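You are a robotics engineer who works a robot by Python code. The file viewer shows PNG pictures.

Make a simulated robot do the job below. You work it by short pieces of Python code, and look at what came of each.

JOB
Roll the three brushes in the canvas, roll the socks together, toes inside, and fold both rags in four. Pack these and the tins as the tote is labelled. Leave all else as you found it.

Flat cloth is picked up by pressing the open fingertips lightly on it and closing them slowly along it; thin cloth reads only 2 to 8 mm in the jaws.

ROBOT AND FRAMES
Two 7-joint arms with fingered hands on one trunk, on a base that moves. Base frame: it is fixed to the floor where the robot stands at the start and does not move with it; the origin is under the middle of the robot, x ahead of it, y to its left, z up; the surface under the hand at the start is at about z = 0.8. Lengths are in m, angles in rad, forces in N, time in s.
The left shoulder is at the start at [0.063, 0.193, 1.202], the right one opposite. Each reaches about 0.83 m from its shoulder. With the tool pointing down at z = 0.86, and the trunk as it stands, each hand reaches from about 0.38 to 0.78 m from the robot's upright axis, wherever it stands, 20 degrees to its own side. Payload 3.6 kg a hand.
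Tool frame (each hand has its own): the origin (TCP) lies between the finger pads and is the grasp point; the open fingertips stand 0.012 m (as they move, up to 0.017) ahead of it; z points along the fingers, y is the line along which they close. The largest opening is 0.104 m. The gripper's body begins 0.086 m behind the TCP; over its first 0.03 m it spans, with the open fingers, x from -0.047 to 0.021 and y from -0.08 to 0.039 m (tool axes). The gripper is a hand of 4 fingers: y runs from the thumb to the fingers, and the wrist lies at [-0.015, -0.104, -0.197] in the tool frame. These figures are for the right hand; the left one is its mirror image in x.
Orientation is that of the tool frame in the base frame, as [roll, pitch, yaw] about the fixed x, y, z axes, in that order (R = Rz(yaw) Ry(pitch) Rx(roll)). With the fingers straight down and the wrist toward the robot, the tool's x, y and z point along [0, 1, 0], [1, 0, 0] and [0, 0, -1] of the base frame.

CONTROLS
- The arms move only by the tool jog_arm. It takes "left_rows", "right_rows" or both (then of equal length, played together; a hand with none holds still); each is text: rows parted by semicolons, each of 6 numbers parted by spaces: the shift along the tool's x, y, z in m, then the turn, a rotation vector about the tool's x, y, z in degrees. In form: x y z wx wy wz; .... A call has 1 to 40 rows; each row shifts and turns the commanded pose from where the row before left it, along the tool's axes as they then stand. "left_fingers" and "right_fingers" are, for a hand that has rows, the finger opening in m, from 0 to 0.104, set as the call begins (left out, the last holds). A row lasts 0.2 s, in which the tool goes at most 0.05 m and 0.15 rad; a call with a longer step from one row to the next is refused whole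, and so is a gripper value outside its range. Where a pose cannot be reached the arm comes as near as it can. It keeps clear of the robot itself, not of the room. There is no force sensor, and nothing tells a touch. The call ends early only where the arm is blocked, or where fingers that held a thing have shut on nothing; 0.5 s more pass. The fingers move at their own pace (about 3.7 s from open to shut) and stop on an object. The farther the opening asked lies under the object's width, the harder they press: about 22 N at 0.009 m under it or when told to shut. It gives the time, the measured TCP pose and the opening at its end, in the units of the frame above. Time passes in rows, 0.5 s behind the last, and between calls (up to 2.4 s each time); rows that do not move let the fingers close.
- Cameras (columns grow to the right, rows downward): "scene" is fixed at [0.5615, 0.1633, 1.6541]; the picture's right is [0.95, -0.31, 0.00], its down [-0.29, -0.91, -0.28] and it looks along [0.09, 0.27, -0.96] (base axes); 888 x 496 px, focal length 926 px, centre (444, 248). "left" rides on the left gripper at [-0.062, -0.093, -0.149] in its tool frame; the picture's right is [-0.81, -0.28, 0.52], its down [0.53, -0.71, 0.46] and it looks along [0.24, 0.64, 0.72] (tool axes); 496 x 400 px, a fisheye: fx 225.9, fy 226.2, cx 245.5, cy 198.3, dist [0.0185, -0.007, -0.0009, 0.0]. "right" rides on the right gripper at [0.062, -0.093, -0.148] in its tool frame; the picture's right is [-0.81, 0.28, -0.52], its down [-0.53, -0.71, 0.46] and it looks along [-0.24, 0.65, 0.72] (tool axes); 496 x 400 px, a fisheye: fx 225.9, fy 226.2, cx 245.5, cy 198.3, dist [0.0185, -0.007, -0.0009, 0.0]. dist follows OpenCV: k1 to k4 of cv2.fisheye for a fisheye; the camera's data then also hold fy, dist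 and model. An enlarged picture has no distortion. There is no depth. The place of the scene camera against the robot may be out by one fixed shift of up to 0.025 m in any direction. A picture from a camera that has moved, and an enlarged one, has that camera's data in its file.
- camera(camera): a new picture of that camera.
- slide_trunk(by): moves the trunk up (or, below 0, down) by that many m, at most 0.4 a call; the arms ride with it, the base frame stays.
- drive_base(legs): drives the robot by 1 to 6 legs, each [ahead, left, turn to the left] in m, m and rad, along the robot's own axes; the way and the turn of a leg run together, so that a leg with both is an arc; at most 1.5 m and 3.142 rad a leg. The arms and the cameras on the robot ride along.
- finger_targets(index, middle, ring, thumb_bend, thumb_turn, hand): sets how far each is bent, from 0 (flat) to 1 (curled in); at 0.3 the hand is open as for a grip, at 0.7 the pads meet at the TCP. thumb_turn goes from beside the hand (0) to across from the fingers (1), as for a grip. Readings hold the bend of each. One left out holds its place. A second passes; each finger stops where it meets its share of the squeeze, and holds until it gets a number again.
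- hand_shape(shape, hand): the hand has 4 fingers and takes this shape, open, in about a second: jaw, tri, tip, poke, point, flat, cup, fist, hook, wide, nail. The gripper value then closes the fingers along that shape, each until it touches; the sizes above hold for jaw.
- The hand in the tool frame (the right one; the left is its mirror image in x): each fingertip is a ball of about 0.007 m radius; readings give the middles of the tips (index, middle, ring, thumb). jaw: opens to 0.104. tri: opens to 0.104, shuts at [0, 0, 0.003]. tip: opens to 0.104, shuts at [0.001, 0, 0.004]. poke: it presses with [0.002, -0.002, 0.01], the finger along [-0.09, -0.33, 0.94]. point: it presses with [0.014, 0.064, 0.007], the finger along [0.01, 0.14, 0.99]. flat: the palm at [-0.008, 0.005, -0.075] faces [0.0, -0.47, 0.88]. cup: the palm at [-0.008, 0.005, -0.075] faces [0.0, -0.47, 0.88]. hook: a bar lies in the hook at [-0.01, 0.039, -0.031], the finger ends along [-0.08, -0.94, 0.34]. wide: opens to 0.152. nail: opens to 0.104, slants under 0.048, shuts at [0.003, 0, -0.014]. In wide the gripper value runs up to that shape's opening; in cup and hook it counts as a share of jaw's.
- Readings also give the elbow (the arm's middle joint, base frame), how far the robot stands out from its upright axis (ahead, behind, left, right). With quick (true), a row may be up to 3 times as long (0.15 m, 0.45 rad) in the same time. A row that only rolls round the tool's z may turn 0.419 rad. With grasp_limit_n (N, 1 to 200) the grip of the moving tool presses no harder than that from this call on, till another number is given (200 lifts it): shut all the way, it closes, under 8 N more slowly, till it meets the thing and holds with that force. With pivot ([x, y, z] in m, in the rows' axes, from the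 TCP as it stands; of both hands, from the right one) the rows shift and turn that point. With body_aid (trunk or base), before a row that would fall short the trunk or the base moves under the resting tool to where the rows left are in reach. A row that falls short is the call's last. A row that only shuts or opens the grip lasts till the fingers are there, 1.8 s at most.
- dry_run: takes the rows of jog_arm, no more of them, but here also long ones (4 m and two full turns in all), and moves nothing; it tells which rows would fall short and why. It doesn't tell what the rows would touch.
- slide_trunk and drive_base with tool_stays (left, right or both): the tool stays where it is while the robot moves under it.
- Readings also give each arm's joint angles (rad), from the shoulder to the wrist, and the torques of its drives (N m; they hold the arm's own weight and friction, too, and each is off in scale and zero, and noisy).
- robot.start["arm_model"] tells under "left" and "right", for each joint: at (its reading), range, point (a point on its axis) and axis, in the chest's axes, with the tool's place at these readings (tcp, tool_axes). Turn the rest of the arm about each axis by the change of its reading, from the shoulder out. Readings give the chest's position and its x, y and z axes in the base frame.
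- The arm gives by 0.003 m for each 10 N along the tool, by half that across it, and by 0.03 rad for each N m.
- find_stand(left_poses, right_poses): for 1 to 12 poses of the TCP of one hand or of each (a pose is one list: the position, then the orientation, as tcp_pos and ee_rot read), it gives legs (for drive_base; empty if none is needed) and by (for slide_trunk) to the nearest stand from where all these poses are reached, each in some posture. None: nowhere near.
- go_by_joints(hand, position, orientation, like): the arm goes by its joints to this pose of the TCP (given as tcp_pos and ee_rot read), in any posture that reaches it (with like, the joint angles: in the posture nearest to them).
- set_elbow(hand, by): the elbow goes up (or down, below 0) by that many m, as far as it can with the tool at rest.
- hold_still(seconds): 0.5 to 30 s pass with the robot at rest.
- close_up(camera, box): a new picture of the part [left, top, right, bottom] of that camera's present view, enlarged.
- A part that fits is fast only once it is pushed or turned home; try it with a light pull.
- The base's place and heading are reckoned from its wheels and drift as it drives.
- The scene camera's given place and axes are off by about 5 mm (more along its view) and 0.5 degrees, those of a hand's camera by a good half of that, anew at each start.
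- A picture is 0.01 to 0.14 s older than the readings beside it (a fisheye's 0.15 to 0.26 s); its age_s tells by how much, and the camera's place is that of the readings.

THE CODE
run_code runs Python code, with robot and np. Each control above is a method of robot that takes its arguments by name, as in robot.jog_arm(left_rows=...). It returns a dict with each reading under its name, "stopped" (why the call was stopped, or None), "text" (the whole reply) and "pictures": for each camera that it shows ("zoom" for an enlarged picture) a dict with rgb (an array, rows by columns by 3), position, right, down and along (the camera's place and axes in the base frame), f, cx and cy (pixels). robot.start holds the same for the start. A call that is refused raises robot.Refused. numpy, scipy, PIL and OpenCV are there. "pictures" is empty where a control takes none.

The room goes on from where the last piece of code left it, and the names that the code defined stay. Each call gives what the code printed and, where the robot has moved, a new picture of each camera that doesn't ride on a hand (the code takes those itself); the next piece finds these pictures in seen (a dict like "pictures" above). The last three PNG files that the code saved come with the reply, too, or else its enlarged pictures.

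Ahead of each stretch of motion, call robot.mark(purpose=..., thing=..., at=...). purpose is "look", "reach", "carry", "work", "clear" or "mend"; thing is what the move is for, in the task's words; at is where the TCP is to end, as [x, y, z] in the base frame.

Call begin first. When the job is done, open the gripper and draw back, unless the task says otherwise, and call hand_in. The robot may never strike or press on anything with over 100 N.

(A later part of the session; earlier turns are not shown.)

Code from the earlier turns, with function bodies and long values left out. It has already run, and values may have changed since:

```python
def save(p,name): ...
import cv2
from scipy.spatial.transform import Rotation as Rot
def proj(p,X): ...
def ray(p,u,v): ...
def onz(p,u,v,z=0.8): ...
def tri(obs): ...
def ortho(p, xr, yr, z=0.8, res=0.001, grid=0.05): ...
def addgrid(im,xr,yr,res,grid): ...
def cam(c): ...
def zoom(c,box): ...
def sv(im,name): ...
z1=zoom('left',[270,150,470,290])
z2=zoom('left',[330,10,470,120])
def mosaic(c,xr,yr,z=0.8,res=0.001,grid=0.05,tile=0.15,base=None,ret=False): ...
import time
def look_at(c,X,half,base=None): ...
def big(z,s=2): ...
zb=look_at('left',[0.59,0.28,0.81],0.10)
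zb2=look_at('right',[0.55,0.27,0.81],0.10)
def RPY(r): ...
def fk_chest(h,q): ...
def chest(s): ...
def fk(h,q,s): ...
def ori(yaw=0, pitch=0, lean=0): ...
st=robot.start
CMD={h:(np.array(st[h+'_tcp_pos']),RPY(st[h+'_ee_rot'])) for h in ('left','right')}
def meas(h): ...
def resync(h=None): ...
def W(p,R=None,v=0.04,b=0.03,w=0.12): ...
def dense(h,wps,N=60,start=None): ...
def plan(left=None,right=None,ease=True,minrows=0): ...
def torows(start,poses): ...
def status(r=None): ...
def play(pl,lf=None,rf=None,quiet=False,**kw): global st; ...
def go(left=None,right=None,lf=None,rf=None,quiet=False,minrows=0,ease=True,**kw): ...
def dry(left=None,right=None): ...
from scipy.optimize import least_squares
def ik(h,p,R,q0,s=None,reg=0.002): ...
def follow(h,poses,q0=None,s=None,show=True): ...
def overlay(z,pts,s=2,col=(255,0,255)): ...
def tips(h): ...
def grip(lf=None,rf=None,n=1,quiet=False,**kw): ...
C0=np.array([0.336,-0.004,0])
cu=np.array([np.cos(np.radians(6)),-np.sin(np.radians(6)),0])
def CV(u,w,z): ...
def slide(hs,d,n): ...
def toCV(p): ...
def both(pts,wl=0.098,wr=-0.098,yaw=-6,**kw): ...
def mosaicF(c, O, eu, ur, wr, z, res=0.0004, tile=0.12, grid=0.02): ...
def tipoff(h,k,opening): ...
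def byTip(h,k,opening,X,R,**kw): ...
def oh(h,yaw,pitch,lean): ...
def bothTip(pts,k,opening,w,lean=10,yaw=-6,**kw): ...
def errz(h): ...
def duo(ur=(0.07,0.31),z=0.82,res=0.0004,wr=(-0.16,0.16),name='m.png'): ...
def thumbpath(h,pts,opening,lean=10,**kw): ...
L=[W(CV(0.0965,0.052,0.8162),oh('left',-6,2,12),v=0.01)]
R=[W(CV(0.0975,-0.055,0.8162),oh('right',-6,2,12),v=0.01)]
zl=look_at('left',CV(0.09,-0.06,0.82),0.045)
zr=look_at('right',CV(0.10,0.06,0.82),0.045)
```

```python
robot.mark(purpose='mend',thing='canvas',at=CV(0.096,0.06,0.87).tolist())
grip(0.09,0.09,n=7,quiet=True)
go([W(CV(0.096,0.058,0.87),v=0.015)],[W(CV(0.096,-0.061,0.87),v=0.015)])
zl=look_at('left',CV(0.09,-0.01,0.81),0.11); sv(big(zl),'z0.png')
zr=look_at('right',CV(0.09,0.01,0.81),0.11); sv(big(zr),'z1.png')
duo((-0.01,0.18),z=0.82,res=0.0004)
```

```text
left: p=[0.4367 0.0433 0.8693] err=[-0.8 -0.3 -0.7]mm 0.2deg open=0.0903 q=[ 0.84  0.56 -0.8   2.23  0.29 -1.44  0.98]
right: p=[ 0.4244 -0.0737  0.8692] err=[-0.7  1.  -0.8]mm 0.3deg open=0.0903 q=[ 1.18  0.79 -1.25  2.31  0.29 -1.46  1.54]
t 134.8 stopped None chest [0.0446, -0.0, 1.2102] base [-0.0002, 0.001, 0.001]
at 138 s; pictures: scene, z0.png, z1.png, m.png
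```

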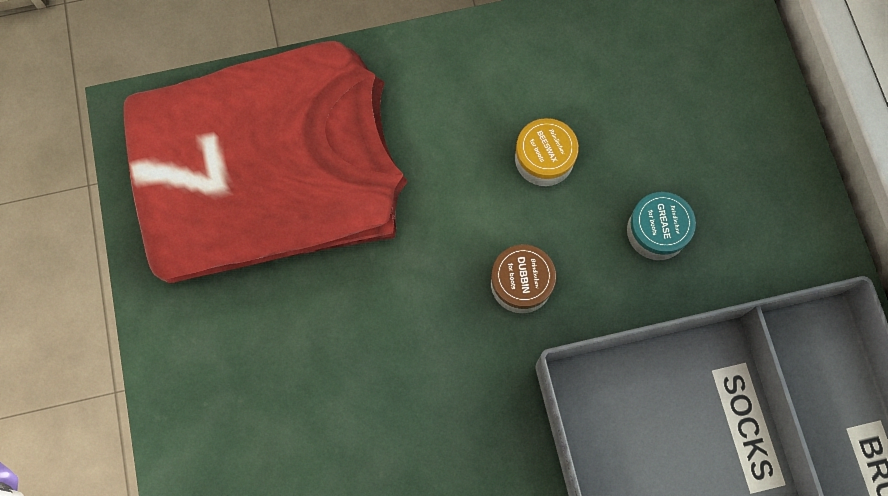

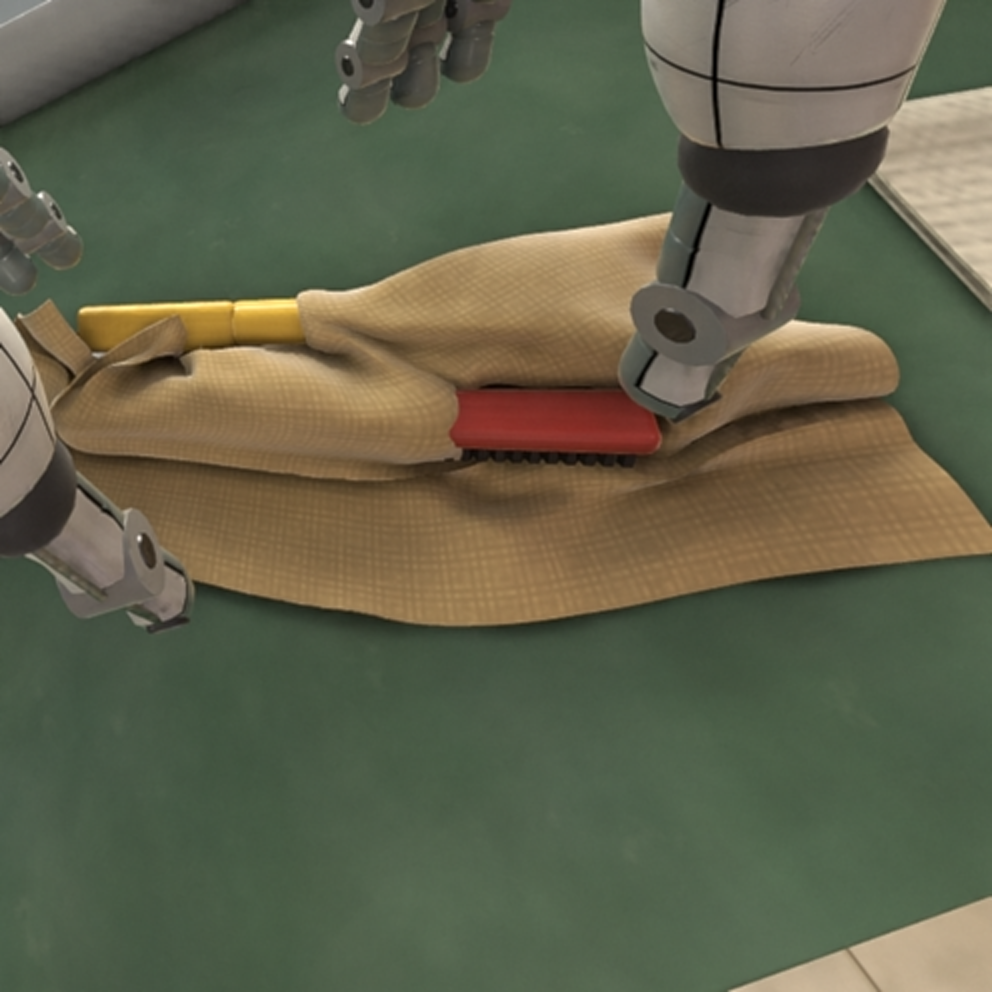

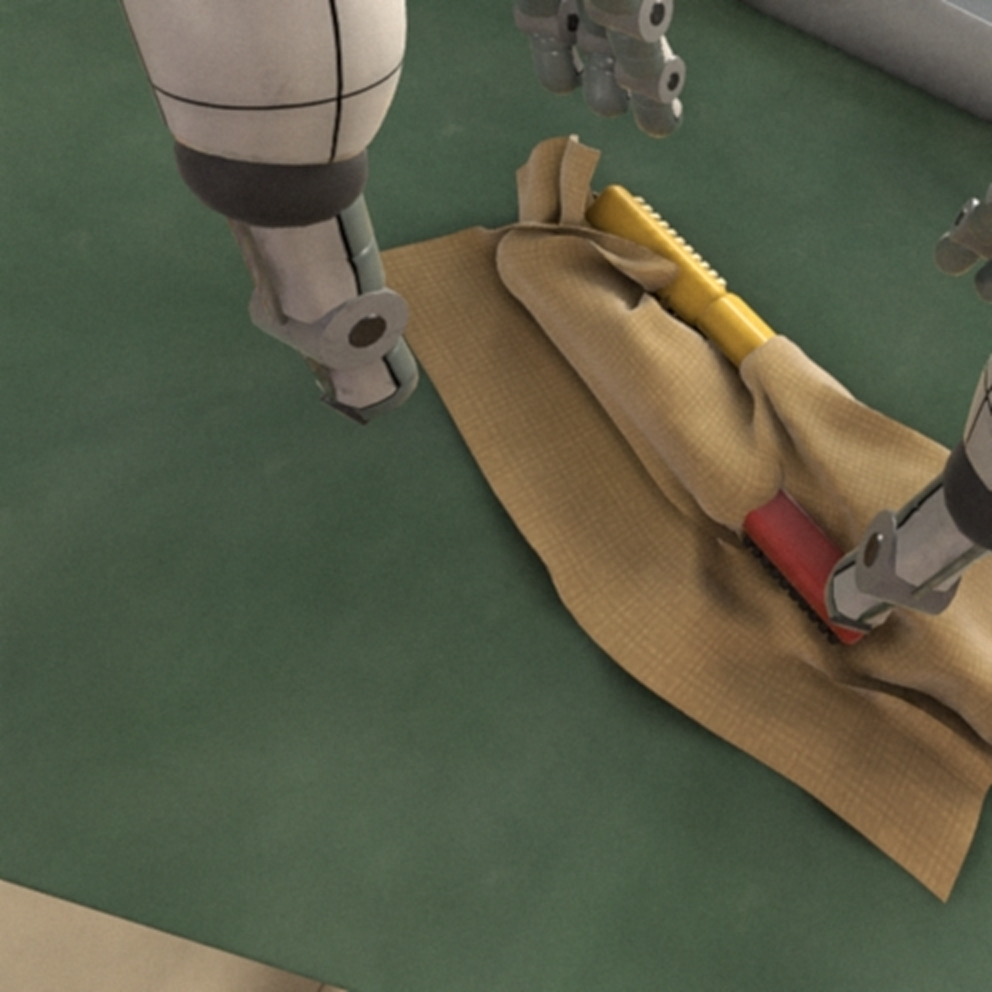

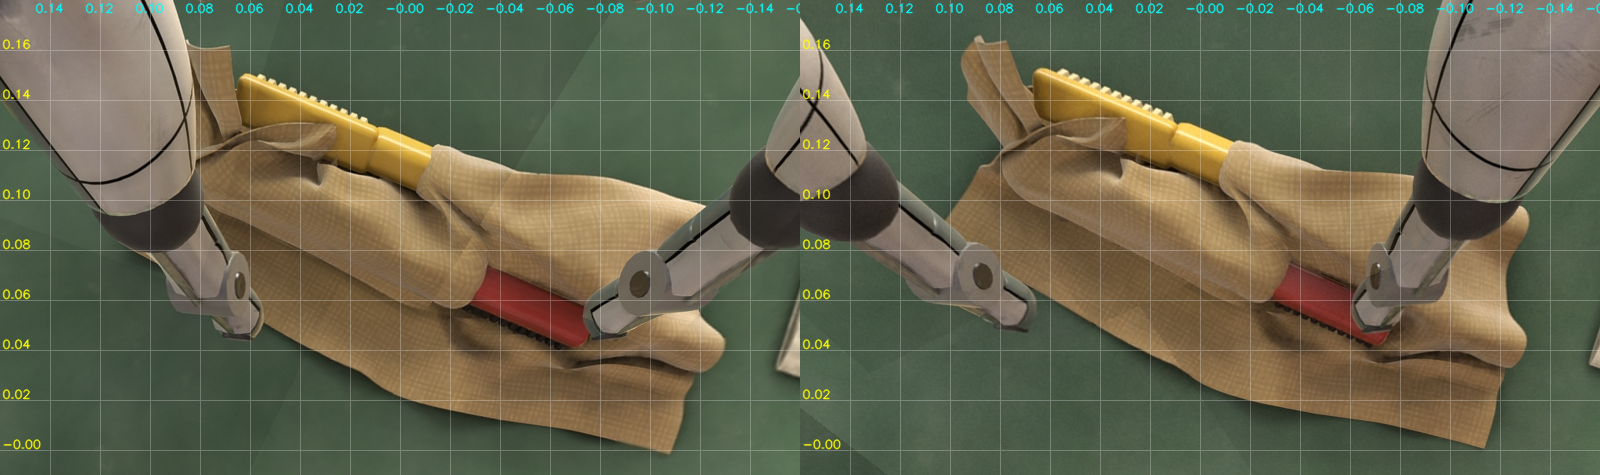

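```python
duo((-0.03,0.20),z=0.815,res=0.0004)
zl=look_at('left',CV(0.09,-0.01,0.81),0.11); sv(big(zl),'z0.png')
zr=look_at('right',CV(0.11,0.04,0.81),0.06); sv(big(zr),'z1.png')
```

```text
at 138 s; pictures: m.png, z0.png, z1.png
```

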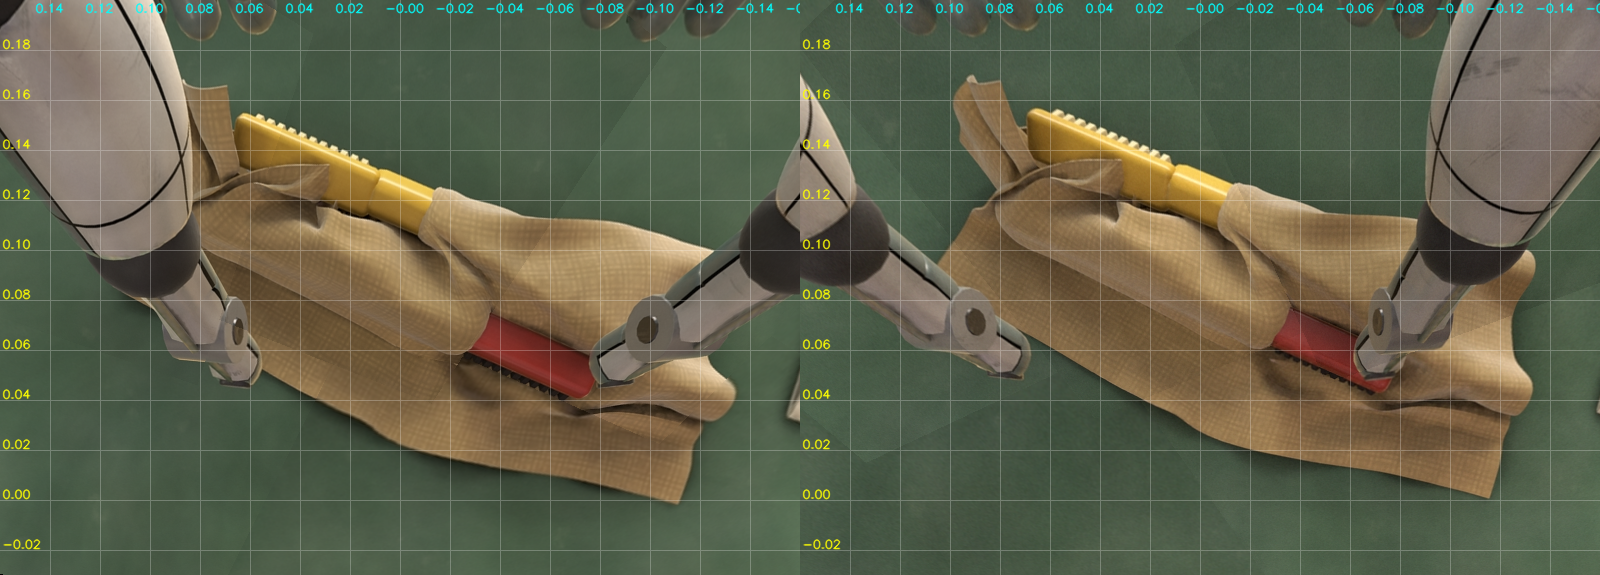

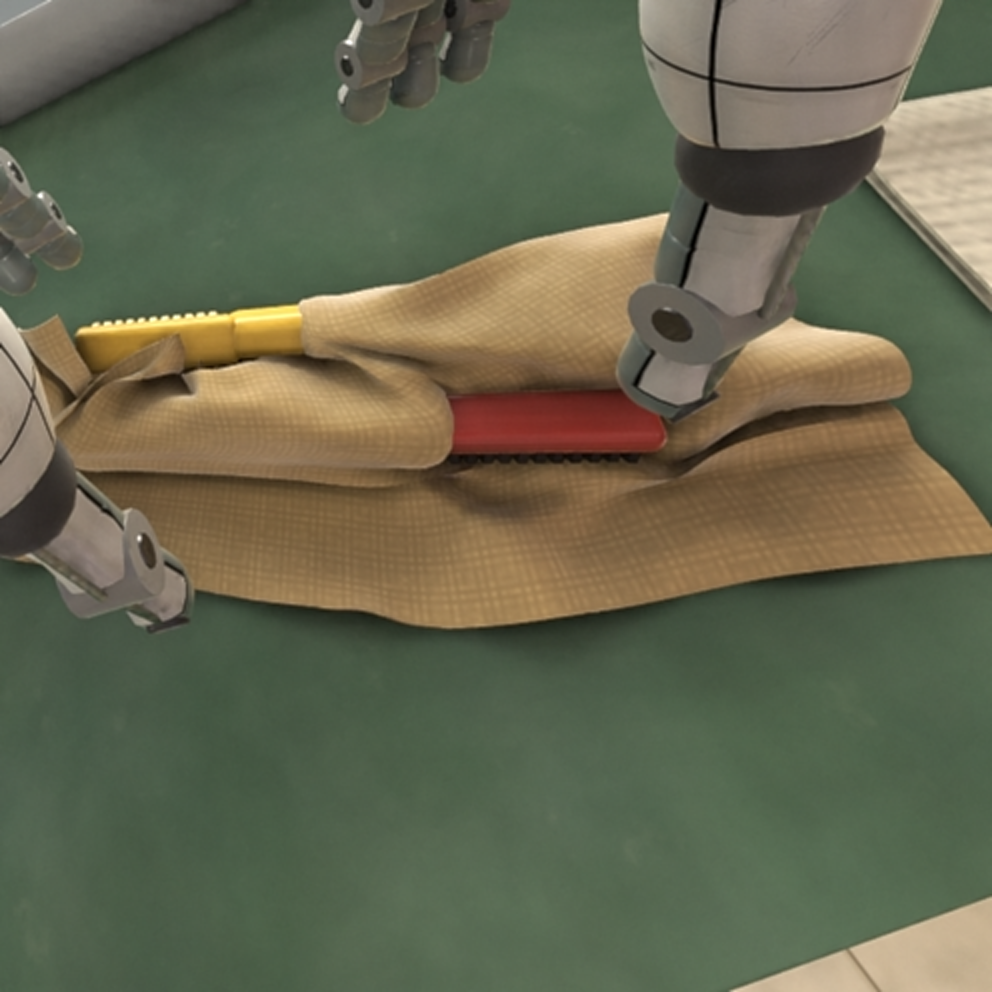

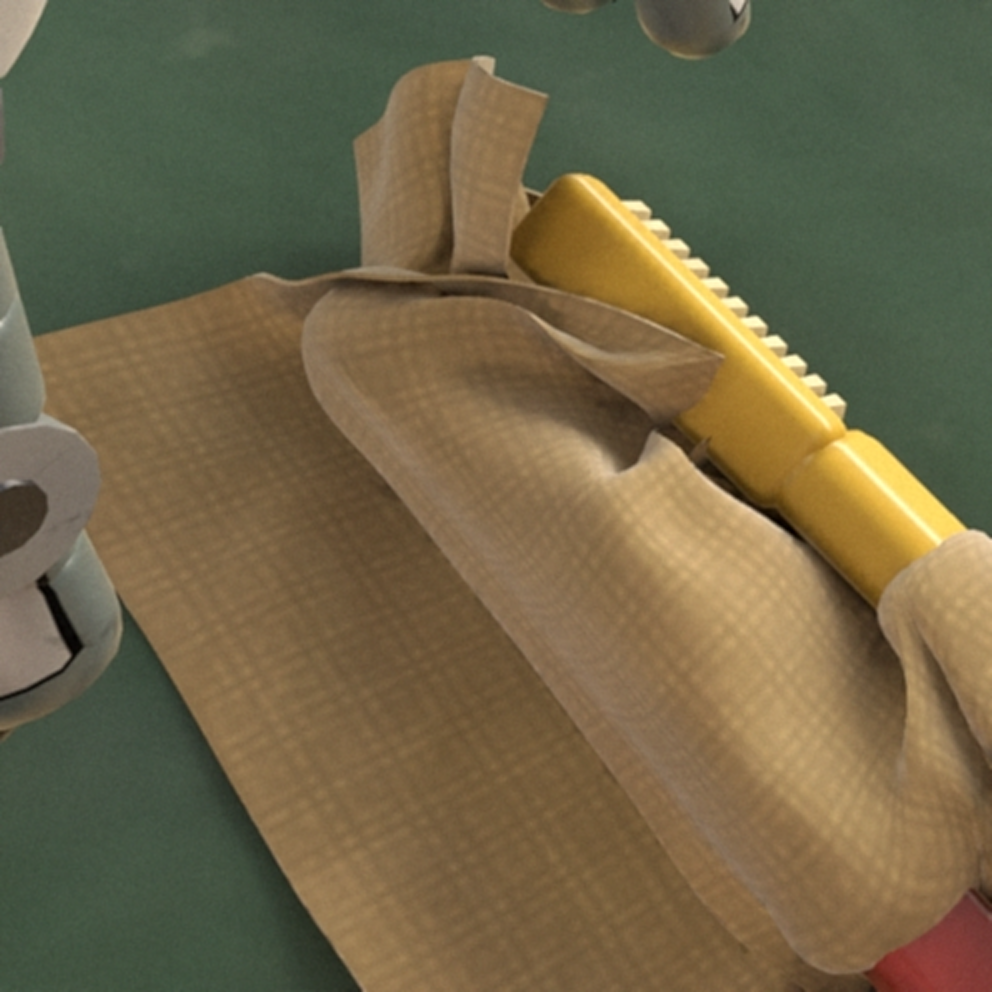

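```python
ARCH=[]
def arch(c,q,tag=None): ARCH.append(dict(c=c,p=q,tag=tag if tag is not None else st['clock']))
arch('left',zb,0.0); arch('right',zb2,0.0); arch('left',z1,0.0); arch('left',z2,0.0)
def archive(pts,half=0.08):
    for c in ('left','right'):
        p=cam(c)
        for X in pts:
            uv=proj(p,np.array(X,float))
            if 30<uv[0]<466 and 30<uv[1]<370:
                try: arch(c,look_at(c,X,half,base=p))
                except Exception as e: pass
archive([[0.55,0.2,0.8],[0.58,0.05,0.8],[0.56,-0.1,0.8],[0.55,-0.25,0.8],[0.42,0.17,0.8],[0.45,-0.22,0.8],[0.6,0.28,0.8],[0.36,0.05,0.8]])
print([(a['c'],a['tag'],round(a['p']['f'])) for a in ARCH])
XR=(0.28,0.72);YR=(-0.45,0.42);RES=0.001
def texmap(a):
    q=a['p']; xs=np.arange(XR[1],XR[0],-RES); ys=np.arange(YR[1],YR[0],-RES)
    X,Y=np.meshgrid(xs,ys,indexing='ij'); P=np.stack([X,Y,np.full_like(X,0.801)],-1)
    uv=proj(q,P).astype(np.float32); h,w=q['rgb'].shape[:2]
    src=cv2.GaussianBlur(q['rgb'].astype(np.float32),(0,0),1.0)
    im=cv2.remap(src,uv[...,0],uv[...,1],cv2.INTER_LINEAR)
    m=(uv[...,0]>3)&(uv[...,0]<w-4)&(uv[...,1]>3)&(uv[...,1]<h-4)&(im[...,1]>im[...,0]*1.1)&(im[...,1]>im[...,2]*1.08)&(im[...,1]>45)
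    m=cv2.erode(m.astype(np.uint8),np.ones((15,15)))>0
    g=np.log(im.sum(-1)+1); mf=m.astype(np.float32)
    bl=lambda s: cv2.GaussianBlur(g*mf,(0,0),s)/np.maximum(cv2.GaussianBlur(mf,(0,0),s),1e-3)
    return ((bl(1.2)-bl(6))*mf).astype(np.float32),m
TM=[texmap(a) for a in ARCH]
idx=[0,1,5,len(ARCH)-4]
sv(np.vstack([np.hstack([np.clip(128+TM[i][0]*3000,0,255).astype(np.uint8) for i in idx[k:k+2]]) for k in (0,2)]),'t.png')
```

```text
[('left', 0.0, 906), ('right', 0.0, 393), ('left', 0.0, 320), ('left', 0.0, 281), ('left', 134.8, 787), ('left', 134.8, 971), ('left', 134.8, 852), ('left', 134.8, 609), ('left', 134.8, 467), ('left', 134.8, 407), ('left', 134.8, 805), ('left', 134.8, 415), ('right', 134.8, 498), ('right', 134.8, 846), ('right', 134.8, 958), ('right', 134.8, 914), ('right', 134.8, 424), ('right', 134.8, 676), ('right', 134.8, 272), ('right', 134.8, 235)]
at 138 s; pictures: t.png
```

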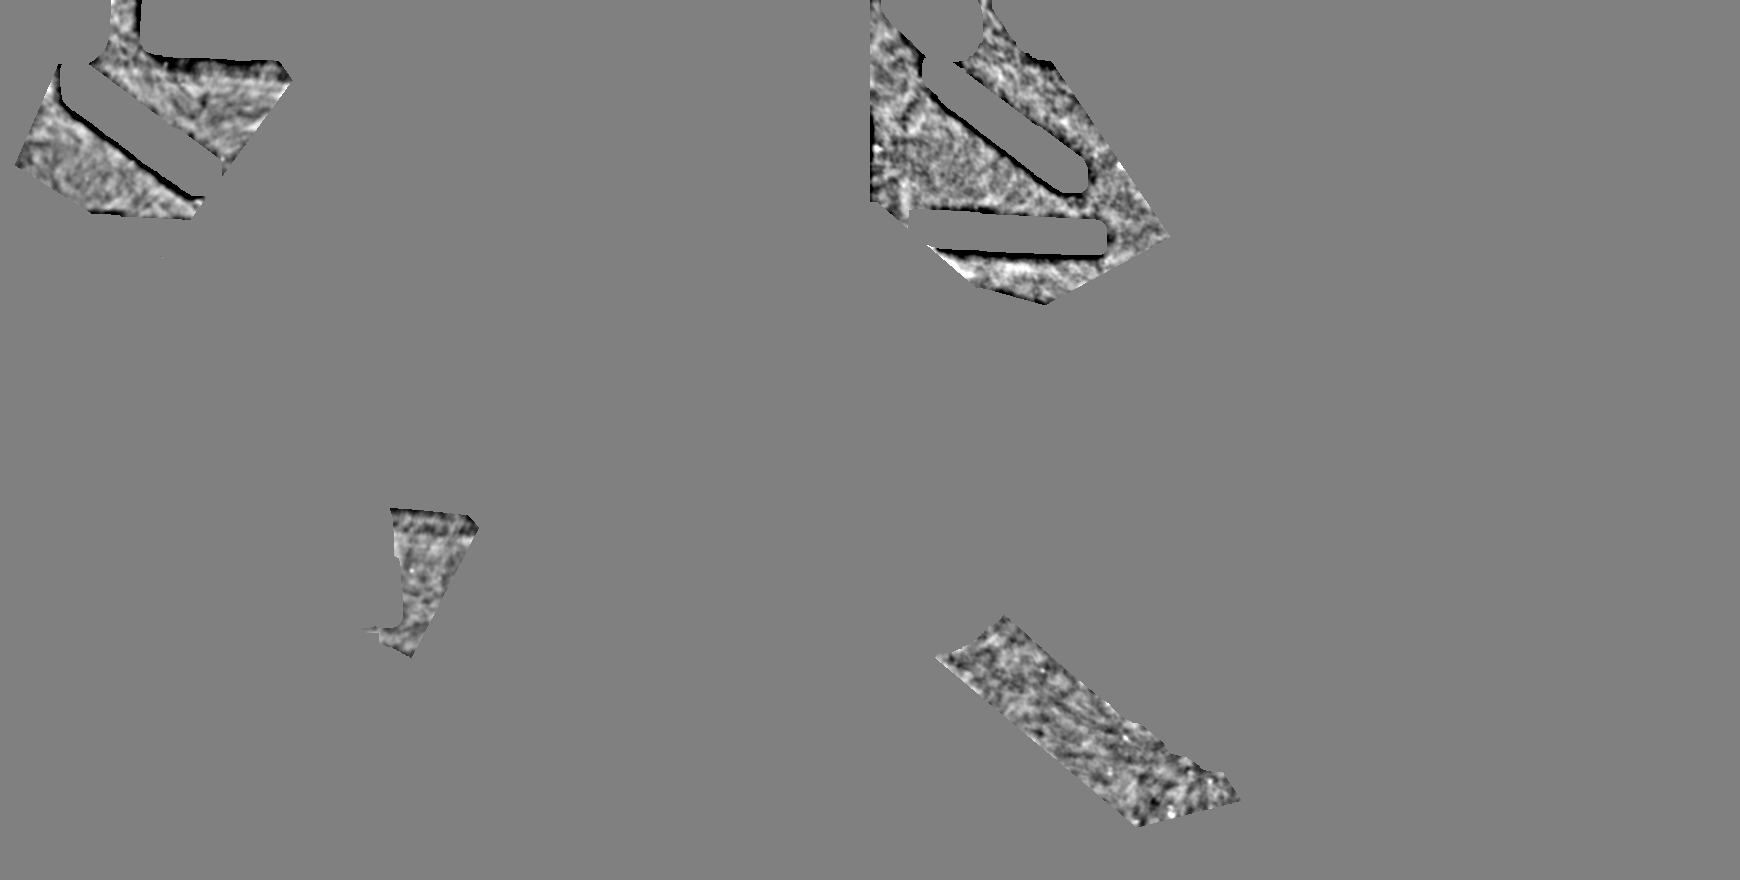

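```python
def matches(i,j,hs=18,sr=8,step=18,thr=0.55):
    (A,ma),(B,mb)=TM[i],TM[j]; out=[]
    ea=cv2.erode(ma.astype(np.uint8),np.ones((2*hs+1,)*2),borderValue=0)>0; eb=cv2.erode(mb.astype(np.uint8),np.ones((2*hs+1,)*2),borderValue=0)>0
    ok=ea&eb; H,Wd=A.shape
    for r in range(hs+sr,H-hs-sr,step):
        for c in range(hs+sr,Wd-hs-sr,step):
            if not ok[r,c]: continue
            cc=cv2.matchTemplate(B[r-hs-sr:r+hs+sr+1,c-hs-sr:c+hs+sr+1],A[r-hs:r+hs+1,c-hs:c+hs+1],cv2.TM_CCOEFF_NORMED)
            _,mx,_,(x,y)=cv2.minMaxLoc(cc)
            if mx<thr or x in (0,2*sr) or y in (0,2*sr): continue
            sp=lambda a,b,c_:0.5*(a-c_)/(a-2*b+c_)
            dx=x-sr+sp(cc[y,x-1],mx,cc[y,x+1]); dy=y-sr+sp(cc[y-1,x],mx,cc[y+1,x])
            Pa=np.array([XR[1]-r*RES,YR[1]-c*RES,0.801]); Pb=Pa+[-dy*RES,-dx*RES,0]
            out.append((i,j,Pa,Pb,mx))
    return out
MT=[]
for i in range(len(ARCH)):
    for j in range(i+1,len(ARCH)):
        if (ARCH[i]['c'],ARCH[i]['tag'])==(ARCH[j]['c'],ARCH[j]['tag']): continue
        m=matches(i,j)
        if m:
            d=np.array([x[3]-x[2] for x in m]); print(i,j,ARCH[i]['c'],ARCH[j]['c'],len(m),np.mean([x[2] for x in m],0).round(2),(np.median(d,0)*1000).round(1),(d.std(0)*1000).round(1),round(np.mean([x[4] for x in m]),2))
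        MT+=m
```

```text
0 1 left right 8 [0.55 0.33 0.8 ] [ 3.9 -3.9  0. ] [0.3 0.4 0. ] 0.79
1 2 right left 15 [0.54 0.33 0.8 ] [-3.2  3.9  0. ] [0.5 0.7 0. ] 0.76
1 8 right left 1 [0.44 0.25 0.8 ] [-2.   2.6  0. ] [0. 0. 0.] 0.73
2 8 left left 6 [0.44 0.18 0.8 ] [ 0.6 -0.8  0. ] [0.2 0.3 0. ] 0.82
6 14 left right 3 [ 0.55 -0.06  0.8 ] [ 0.1 -2.   0. ] [0.1 0.1 0. ] 0.91
8 16 left right 12 [0.41 0.19 0.8 ] [ 2.6 -3.8  0. ] [0.1 0.2 0. ] 0.92
8 19 left right 2 [0.36 0.14 0.8 ] [ 2.5 -3.7  0. ] [0.1 0.2 0. ] 0.86
11 16 left right 1 [0.37 0.11 0.8 ] [ 2.4 -3.3  0. ] [0. 0. 0.] 0.94
11 19 left right 10 [0.34 0.08 0.8 ] [ 2.8 -3.   0. ] [0.4 0.2 0. ] 0.8
at 138 s; pictures: none, as the robot has not moved
```

```python
def addtiles(pts,half=0.12):
    n0=len(ARCH); archive(pts,half)
    for k in range(n0,len(ARCH)): TM.append(texmap(ARCH[k]))
    for j in range(n0,len(ARCH)):
        for i in range(j):
            if (ARCH[i]['c'],ARCH[i]['tag'])==(ARCH[j]['c'],ARCH[j]['tag']): continue
            MT.extend(matches(i,j,thr=0.65,step=22))
addtiles([[0.55,0.22,0.8],[0.56,0.0,0.8],[0.55,-0.22,0.8],[0.40,0.2,0.8],[0.42,-0.2,0.8],[0.52,-0.33,0.8],[0.5,0.33,0.8]])
CAL={'left':np.zeros(6),'right':np.zeros(6)}
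def corr(q,x):
    A=np.stack([q['right'],q['down'],q['along']],1); U_,_,V_=np.linalg.svd(A); A=U_@V_
    B=A@Rot.from_rotvec(x[3:]).as_matrix(); o=dict(q); o['position']=q['position']+A@x[:3]
    o['right'],o['down'],o['along']=B.T; return o
def solvecal():
    obs=[]
    for i,j,Pa,Pb,mx in MT:
        o=[]
        for k,P in ((i,Pa),(j,Pb)):
            q=ARCH[k]['p']; A=np.stack([q['right'],q['down'],q['along']],1)
            o+=[0 if ARCH[k]['c']=='left' else 1,q['position'],A,A.T@(P-q['position'])]
        obs.append(o)
    cols=[np.array([o[k] for o in obs]) for k in range(8)]
    def hit(x,ci,pos,A,d):
        T=np.array([x[0:3],x[6:9]])[ci]; Rm=Rot.from_rotvec(np.array([x[3:6],x[9:12]])).as_matrix()[ci]
        p=pos+np.einsum('nij,nj->ni',A,T); v=np.einsum('nij,njk,nk->ni',A,Rm,d)
        return p+v*((x[12]-p[:,2])/v[:,2])[:,None]
    sg=np.array([.002]*3+[.004]*3+[.002]*3+[.004]*3+[.0007]); x0=np.r_[np.zeros(12),0.801]
    f=lambda x:np.r_[((hit(x,*cols[:4])-hit(x,*cols[4:]))[:,:2]).ravel()/0.0008,(x-x0)/sg]
    r=least_squares(f,x0,loss='soft_l1',x_scale=sg)
    print('n',len(obs),'rms before',np.median(abs(f(x0)[:-13]))*0.8,'after',np.median(abs(f(r.x)[:-13]))*0.8,'mm')
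    cov=np.linalg.inv(r.jac.T@r.jac); print((r.x*1000).round(1)); print((np.sqrt(np.diag(cov))*1000).round(1))
    return r.x
x=solvecal()
```

```text
n 165 rms before 2.7081549429158835 after 0.2959212798394617 mm
[ 3.000e-01 -1.100e+00 -4.000e-01 -3.200e+00 -1.600e+00 -7.000e-01
 -1.100e+00 -9.000e-01 -4.300e+00 -0.000e+00 -1.500e+00 -5.400e+00
  8.008e+02]
[1.  1.3 1.2 1.5 1.  0.7 1.1 1.3 1.2 1.8 1.8 1.2 0.7]
at 138 s; pictures: 719_zoom.png, 720_zoom.png, 721_zoom.png
```

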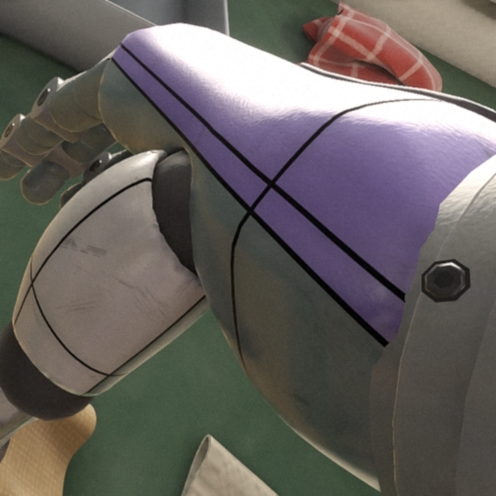

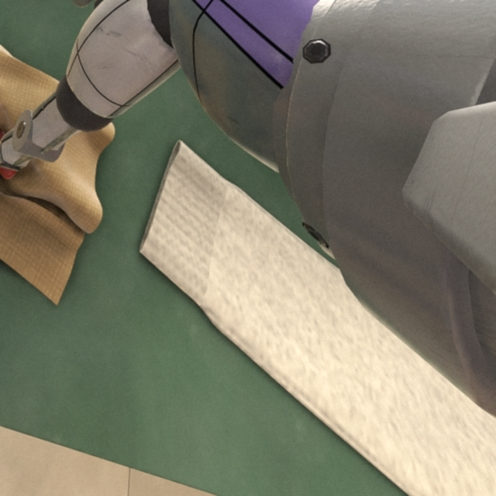

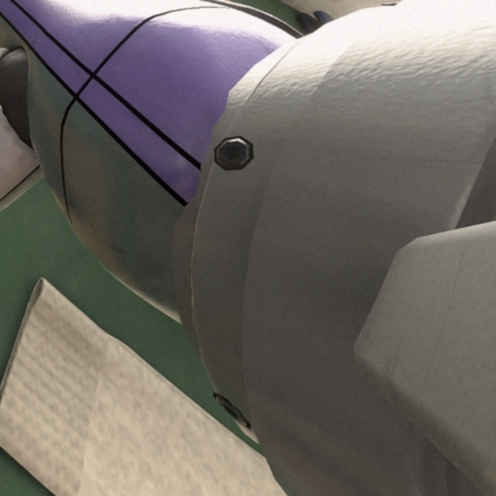

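```python
np.set_printoptions(suppress=True,linewidth=150)
CAL={'left':x[:6].copy(),'right':x[6:12].copy()}
def cam(c,raw=False):
    q=robot.camera(camera=c)['pictures'][c]
    if c in CAL and not raw: o=corr(q,CAL[c]); o['raw']=q; return o
    return q
def zoom(c,box):
    q=robot.close_up(camera=c,box=[int(b) for b in box])['pictures']['zoom']
    if c in CAL: o=corr(q,CAL[c]); o['raw']=q; return o
    return q
def arch(c,q,tag=None): ARCH.append(dict(c=c,p=q.get('raw',q),tag=tag if tag is not None else st['clock']))
zl=look_at('left',CV(0.095,-0.0,0.815),0.085); sv(big(zl),'z0.png')
zr=look_at('right',CV(0.095,0.0,0.815),0.085); sv(big(zr),'z1.png')
duo((0.0,0.18),z=0.818,res=0.0003,wr=(-0.12,0.12))
```

```text
at 138 s; pictures: z0.png, z1.png, m.png
```

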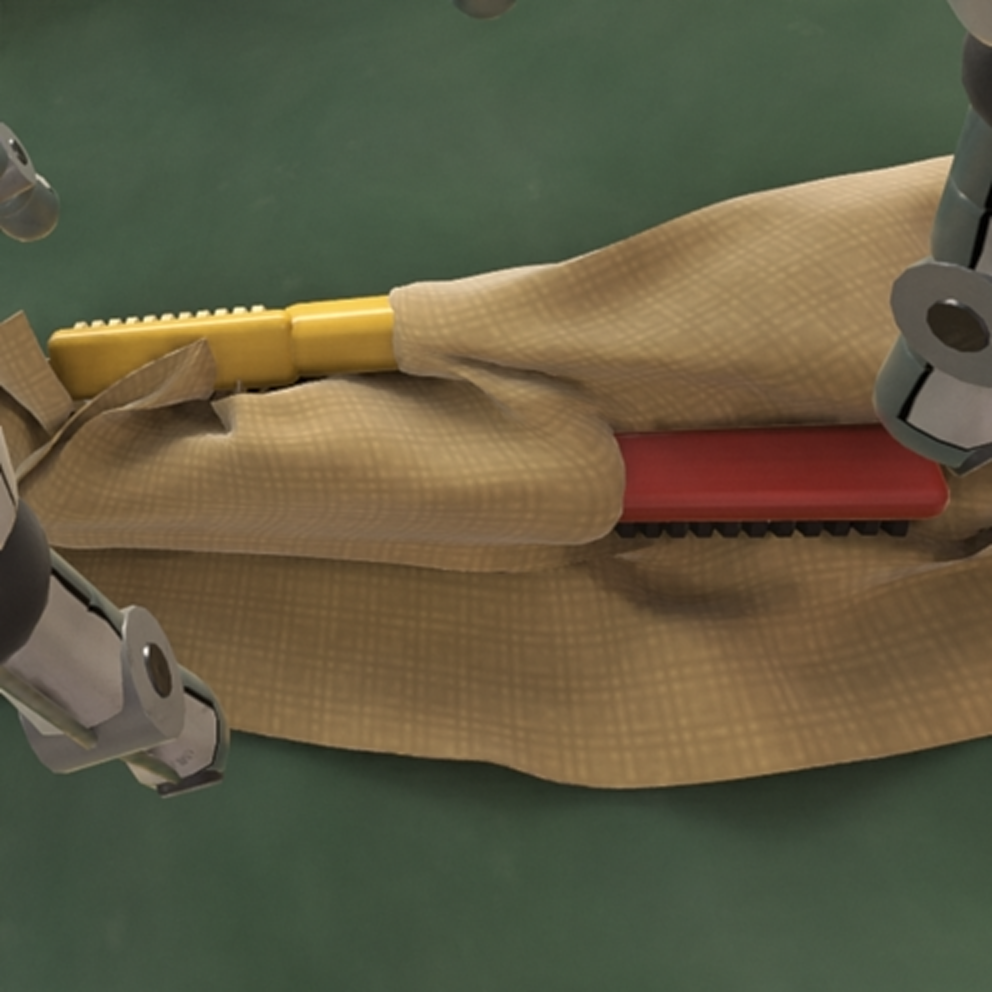

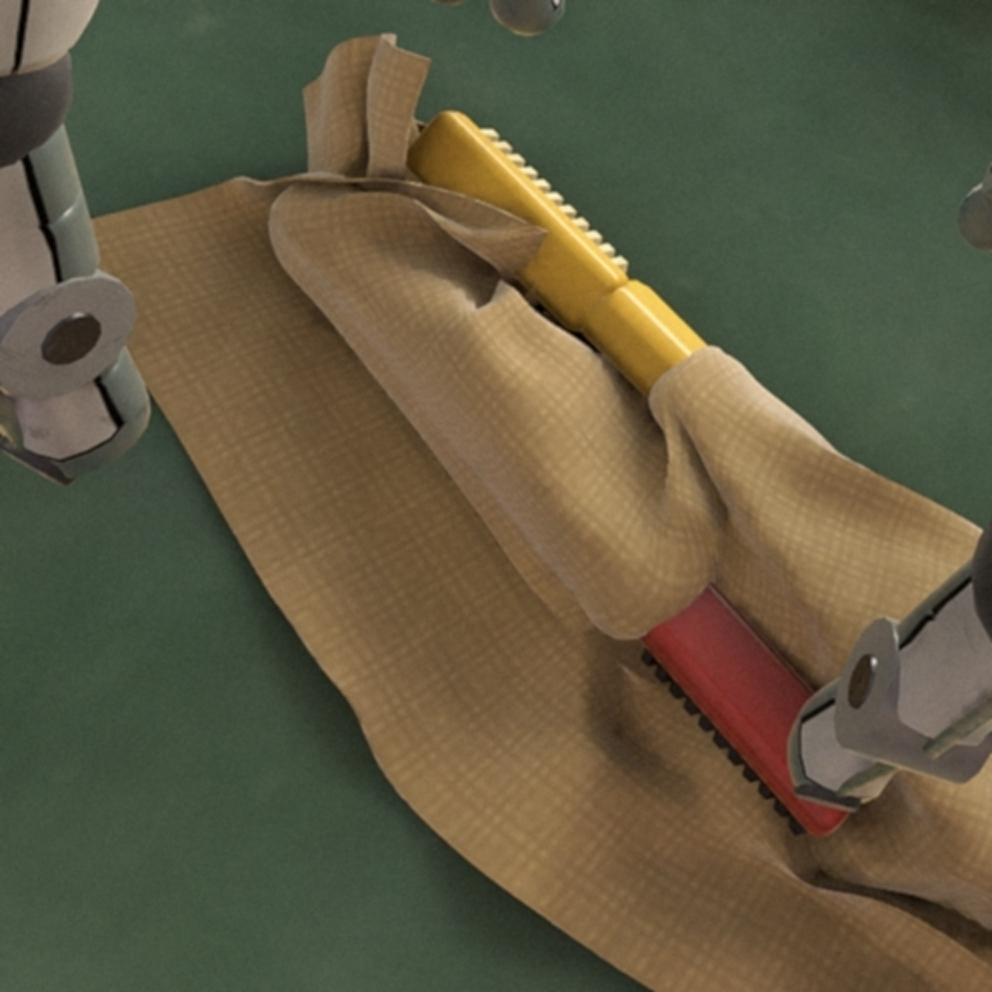

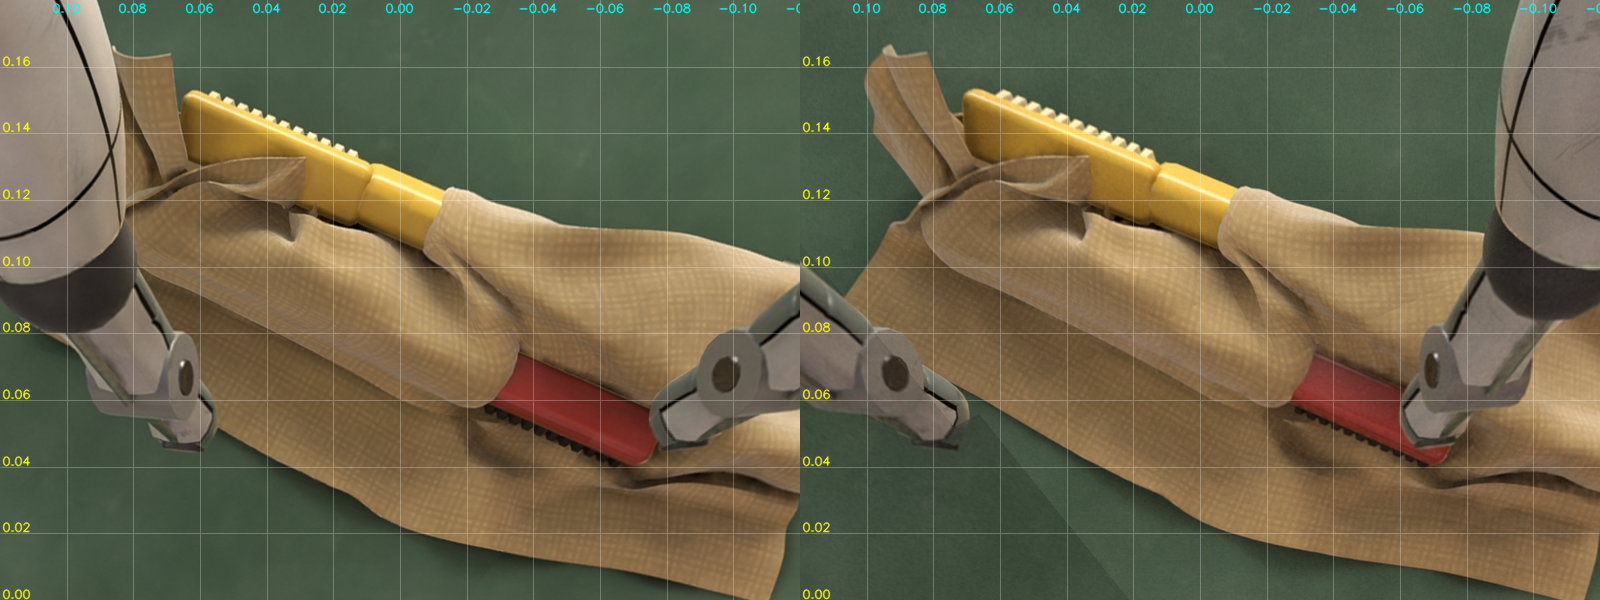

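```python
import matplotlib; matplotlib.use('Agg')
```

```text
Traceback (most recent call last):
  File "code68", line 2, in <module>
    import matplotlib; matplotlib.use('Agg')
    ^^^^^^^^^^^^^^^^^
ModuleNotFoundError: No module named 'matplotlib'
at 138 s; pictures: none, as the robot has not moved
```

```python
def tilesfor(c,O,eu,ur,wr,z,tile=0.12):
    eu=np.array(eu,float); ew=np.array([-eu[1],eu[0],0]); O=np.array([O[0],O[1],0.]); p=cam(c); H,Wi=p['rgb'].shape[:2]; out=[]
    nu=max(1,int(round((ur[1]-ur[0])/tile))); nw=max(1,int(round((wr[1]-wr[0])/tile))); du=(ur[1]-ur[0])/nu; dw=(wr[1]-wr[0])/nw
    for i in range(nu):
        for j in range(nw):
            cs=np.array([O+(ur[0]+du*(i+a))*eu+(wr[0]+dw*(j+b))*ew+[0,0,zz] for a in (0,.5,1) for b in (0,.5,1) for zz in z])
            uv=proj(p,cs); ok=uv[:,0]>-900
            if ok.sum()<3: continue
            uv=uv[ok]; l,t=uv.min(0)-2; r,b=uv.max(0)+2; l=max(l,0);t=max(t,0);r=min(r,Wi);b=min(b,H)
            if r-l<8 or b-t<8: continue
            try: out.append(zoom(c,[l,t,r,b]))
            except Exception: pass
    return sorted(out,key=lambda q:q['f'])
def warp(ts,P,gray=False):
    out=np.zeros(P.shape[:2]+(3,),np.float32); ok=np.zeros(P.shape[:2],bool)
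    for q in ts:
        w=proj(q,P).astype(np.float32); h,ww=q['rgb'].shape[:2]
        m=(w[...,0]>1)&(w[...,0]<ww-2)&(w[...,1]>1)&(w[...,1]<h-2)
        im=cv2.remap(q['rgb'],w[...,0],w[...,1],cv2.INTER_LINEAR); out[m]=im[m]; ok|=m
    return out,ok
def sweep(A,B,O,eu,ur,wr,zs,res=0.0005,win=5.0):
    eu=np.array(eu,float); ew=np.array([-eu[1],eu[0],0]); O=np.array([O[0],O[1],0.])
    us=np.arange(ur[1],ur[0],-res); ws=np.arange(wr[1],wr[0],-res); U,Wd=np.meshgrid(us,ws,indexing='ij')
    P0=O+U[...,None]*eu+Wd[...,None]*ew; best=np.full(U.shape,-1.,np.float32); Z=np.zeros(U.shape); col=np.zeros(U.shape+(3,),np.float32)
    G=lambda a,s: cv2.GaussianBlur(a,(0,0),s)
    for z in zs:
        P=P0+[0,0,z]; a,oa=warp(A,P); b,ob=warp(B,P)
        ga=np.log(a.sum(-1)+20); gb=np.log(b.sum(-1)+20); ga=G(ga,0.7)-G(ga,4); gb=G(gb,0.7)-G(gb,4)
        ga=ga/np.sqrt(G(ga*ga,2.5)+1e-5); gb=gb/np.sqrt(G(gb*gb,2.5)+1e-5)
        n=G(ga*gb,win)/np.sqrt(G(ga*ga,win)*G(gb*gb,win)+1e-6); n[~(oa&ob)]=-1
        m=n>best; best[m]=n[m]; Z[m]=z; col[m]=(a[m]+b[m])/2
    return dict(Z=Z,s=best,col=col.astype(np.uint8),ur=ur,wr=wr,res=res)
def showZ(S,z0,z1,name='h.png',thr=0.55,grid=0.02,stack='h',scale=1):
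    c=cv2.applyColorMap(np.clip((S['Z']-z0)/(z1-z0)*255,0,255).astype(np.uint8),cv2.COLORMAP_TURBO)[...,::-1].copy(); c[S['s']<thr]=0
    col=S['col'].copy(); col[S['s']<thr]//=3
    if scale!=1: c=cv2.resize(c,None,fx=scale,fy=scale,interpolation=cv2.INTER_NEAREST); col=cv2.resize(col,None,fx=scale,fy=scale)
    res=S['res']/scale
    a=addgrid(col,S['ur'],S['wr'],res,grid); b=addgrid(c,S['ur'],S['wr'],res,grid)
    k=int(round(grid/res))
    for r in range(k//2,c.shape[0],k):
        for cc in range(k//2,c.shape[1],k):
            rr,c2=int(r/scale),int(cc/scale)
            if S['s'][rr,c2]>thr: cv2.putText(b,'%d'%round((S['Z'][rr,c2]-0.801)*1000),(cc-8,r+4),cv2.FONT_HERSHEY_SIMPLEX,0.42,(255,255,255),1,cv2.LINE_AA)
    sv(np.hstack([a,b]) if stack=='h' else np.vstack([a,b]),name)
def stereo(O,eu,ur,wr,z0=0.798,z1=0.85,dz=0.0015,res=0.0005,tile=0.12,scale=1.5,**kw):
    A=tilesfor('left',O,eu,ur,wr,(z0,z1),tile); B=tilesfor('right',O,eu,ur,wr,(z0,z1),tile)
    S=sweep(A,B,O,eu,ur,wr,np.arange(z0,z1,dz),res); showZ(S,z0,z1,scale=scale,**kw); return S
t=time.time(); S=stereo(C0,cu,(-0.01,0.18),(-0.15,0.13)); print(time.time()-t)
```

```text
8.392022371292114
at 138 s; pictures: h.png
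```

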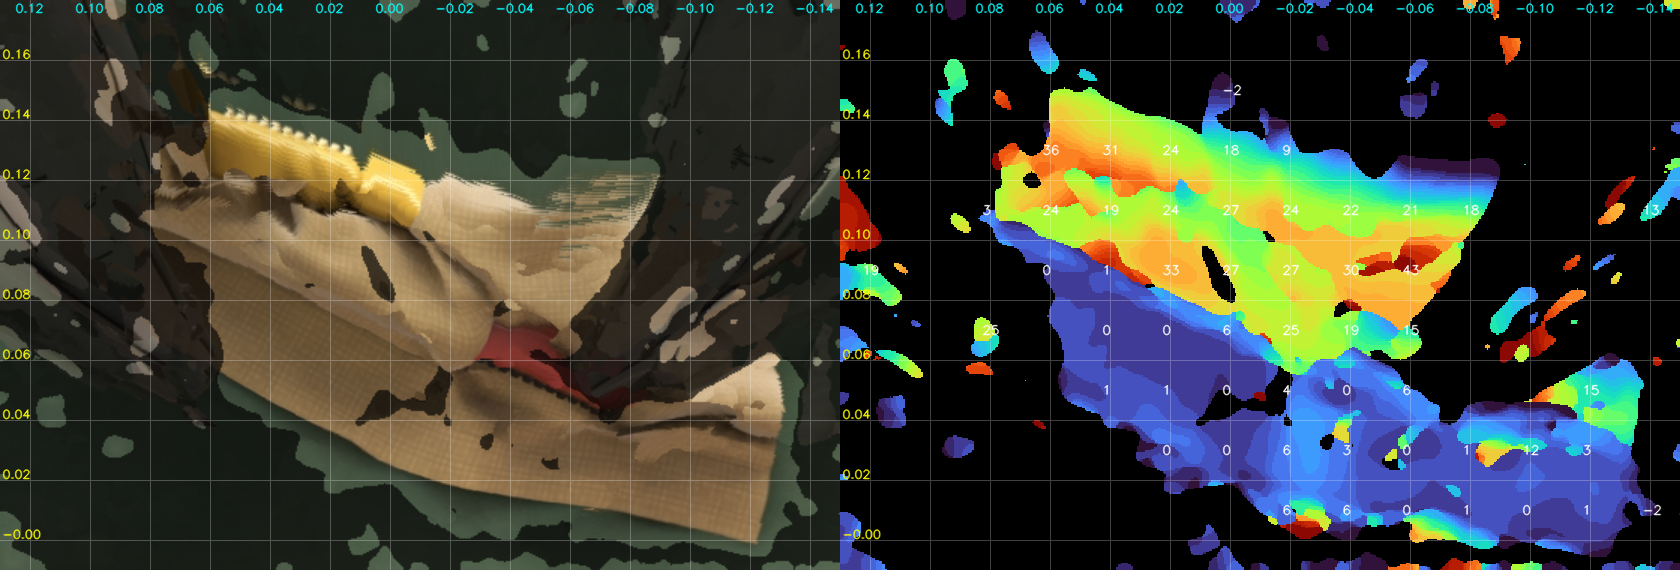

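```python
Gy=CV(0.1205,0.019,0.8245); Ry=oh('left',-25.5,-32,4)
Lw=[W(Gy-0.04*Ry[:,2]+[0,0,0.01],Ry,v=0.02,b=0.015),W(Gy,v=0.01)]
Rw=[W(CV(0.075,-0.085,0.875),oh('right',-20,0,12),v=0.02)]
robot.mark(purpose='mend',thing='yellow brush',at=Gy.tolist())
r=dry(Lw,Rw)
if 'every row' in r['text']:
    go(Lw,Rw,lf=0.036,rf=0.036,minrows=10)
    print(np.array([toCV(t) for t in tips('left')]).round(4))
    zl=look_at('left',Gy,0.07); sv(big(zl),'z0.png')
    zr=look_at('right',Gy,0.06); sv(big(zr),'z1.png')
```

```text
Traceback (most recent call last):
  File "code70", line 6, in <module>
    r=dry(Lw,Rw)
  File "code7", line 86, in dry
    r=robot.dry_run(**a); print(r['text']); return r
Refused: give rows for one hand, or as many for the one as for the other
at 138 s; pictures: none, as the robot has not moved
```

```python
def dryplan(pl):
    n=len(next(iter(pl.values()))); idx=list(range(n)) if n<=40 else list(np.linspace(0,n-1,40).astype(int))
    r=robot.dry_run(**{h+'_rows':torows(CMD[h],[pl[h][i] for i in idx]) for h in pl})
    ok='every row is in reach' in r['text']
    if not ok: print('DRY:',[l for l in r['text'].split('\n') if 'fingertips' not in l])
    return ok
def dry(left=None,right=None): return dryplan(plan(left,right))
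def go(left=None,right=None,lf=None,rf=None,quiet=False,minrows=0,ease=True,check=True,**kw):
    pl=plan(left,right,ease,minrows)
    if check and not dryplan(pl): raise RuntimeError('dry run fails')
    return play(pl,lf,rf,quiet,**kw)
go(Lw,Rw,lf=0.036,rf=0.036,minrows=10)
print(np.array([toCV(t) for t in tips('left')]).round(4))
zl=look_at('left',Gy,0.07); sv(big(zl),'z0.png')
zr=look_at('right',Gy,0.06); sv(big(zr),'z1.png')
```

```text
left: p=[0.4568 0.0021 0.8247] err=[-1.  -0.2  0.2]mm 0.2deg open=0.0361 q=[ 1.27  0.24 -1.01  1.5   0.82 -1.67  0.56]
right: p=[ 0.401  -0.0952  0.8745] err=[-0.7  1.2 -0.5]mm 0.0deg open=0.0372 q=[ 1.12  0.77 -1.21  2.4   0.24 -1.7   1.73]
t 140.6 stopped None chest [0.0443, 0.0001, 1.211] base [-0.0002, 0.001, 0.001]
[[0.1358 0.0067 0.8084]
 [0.141  0.0221 0.8073]
 [0.1479 0.0367 0.8093]
 [0.0974 0.0265 0.8368]]
at 142 s; pictures: scene, z0.png, z1.png
```

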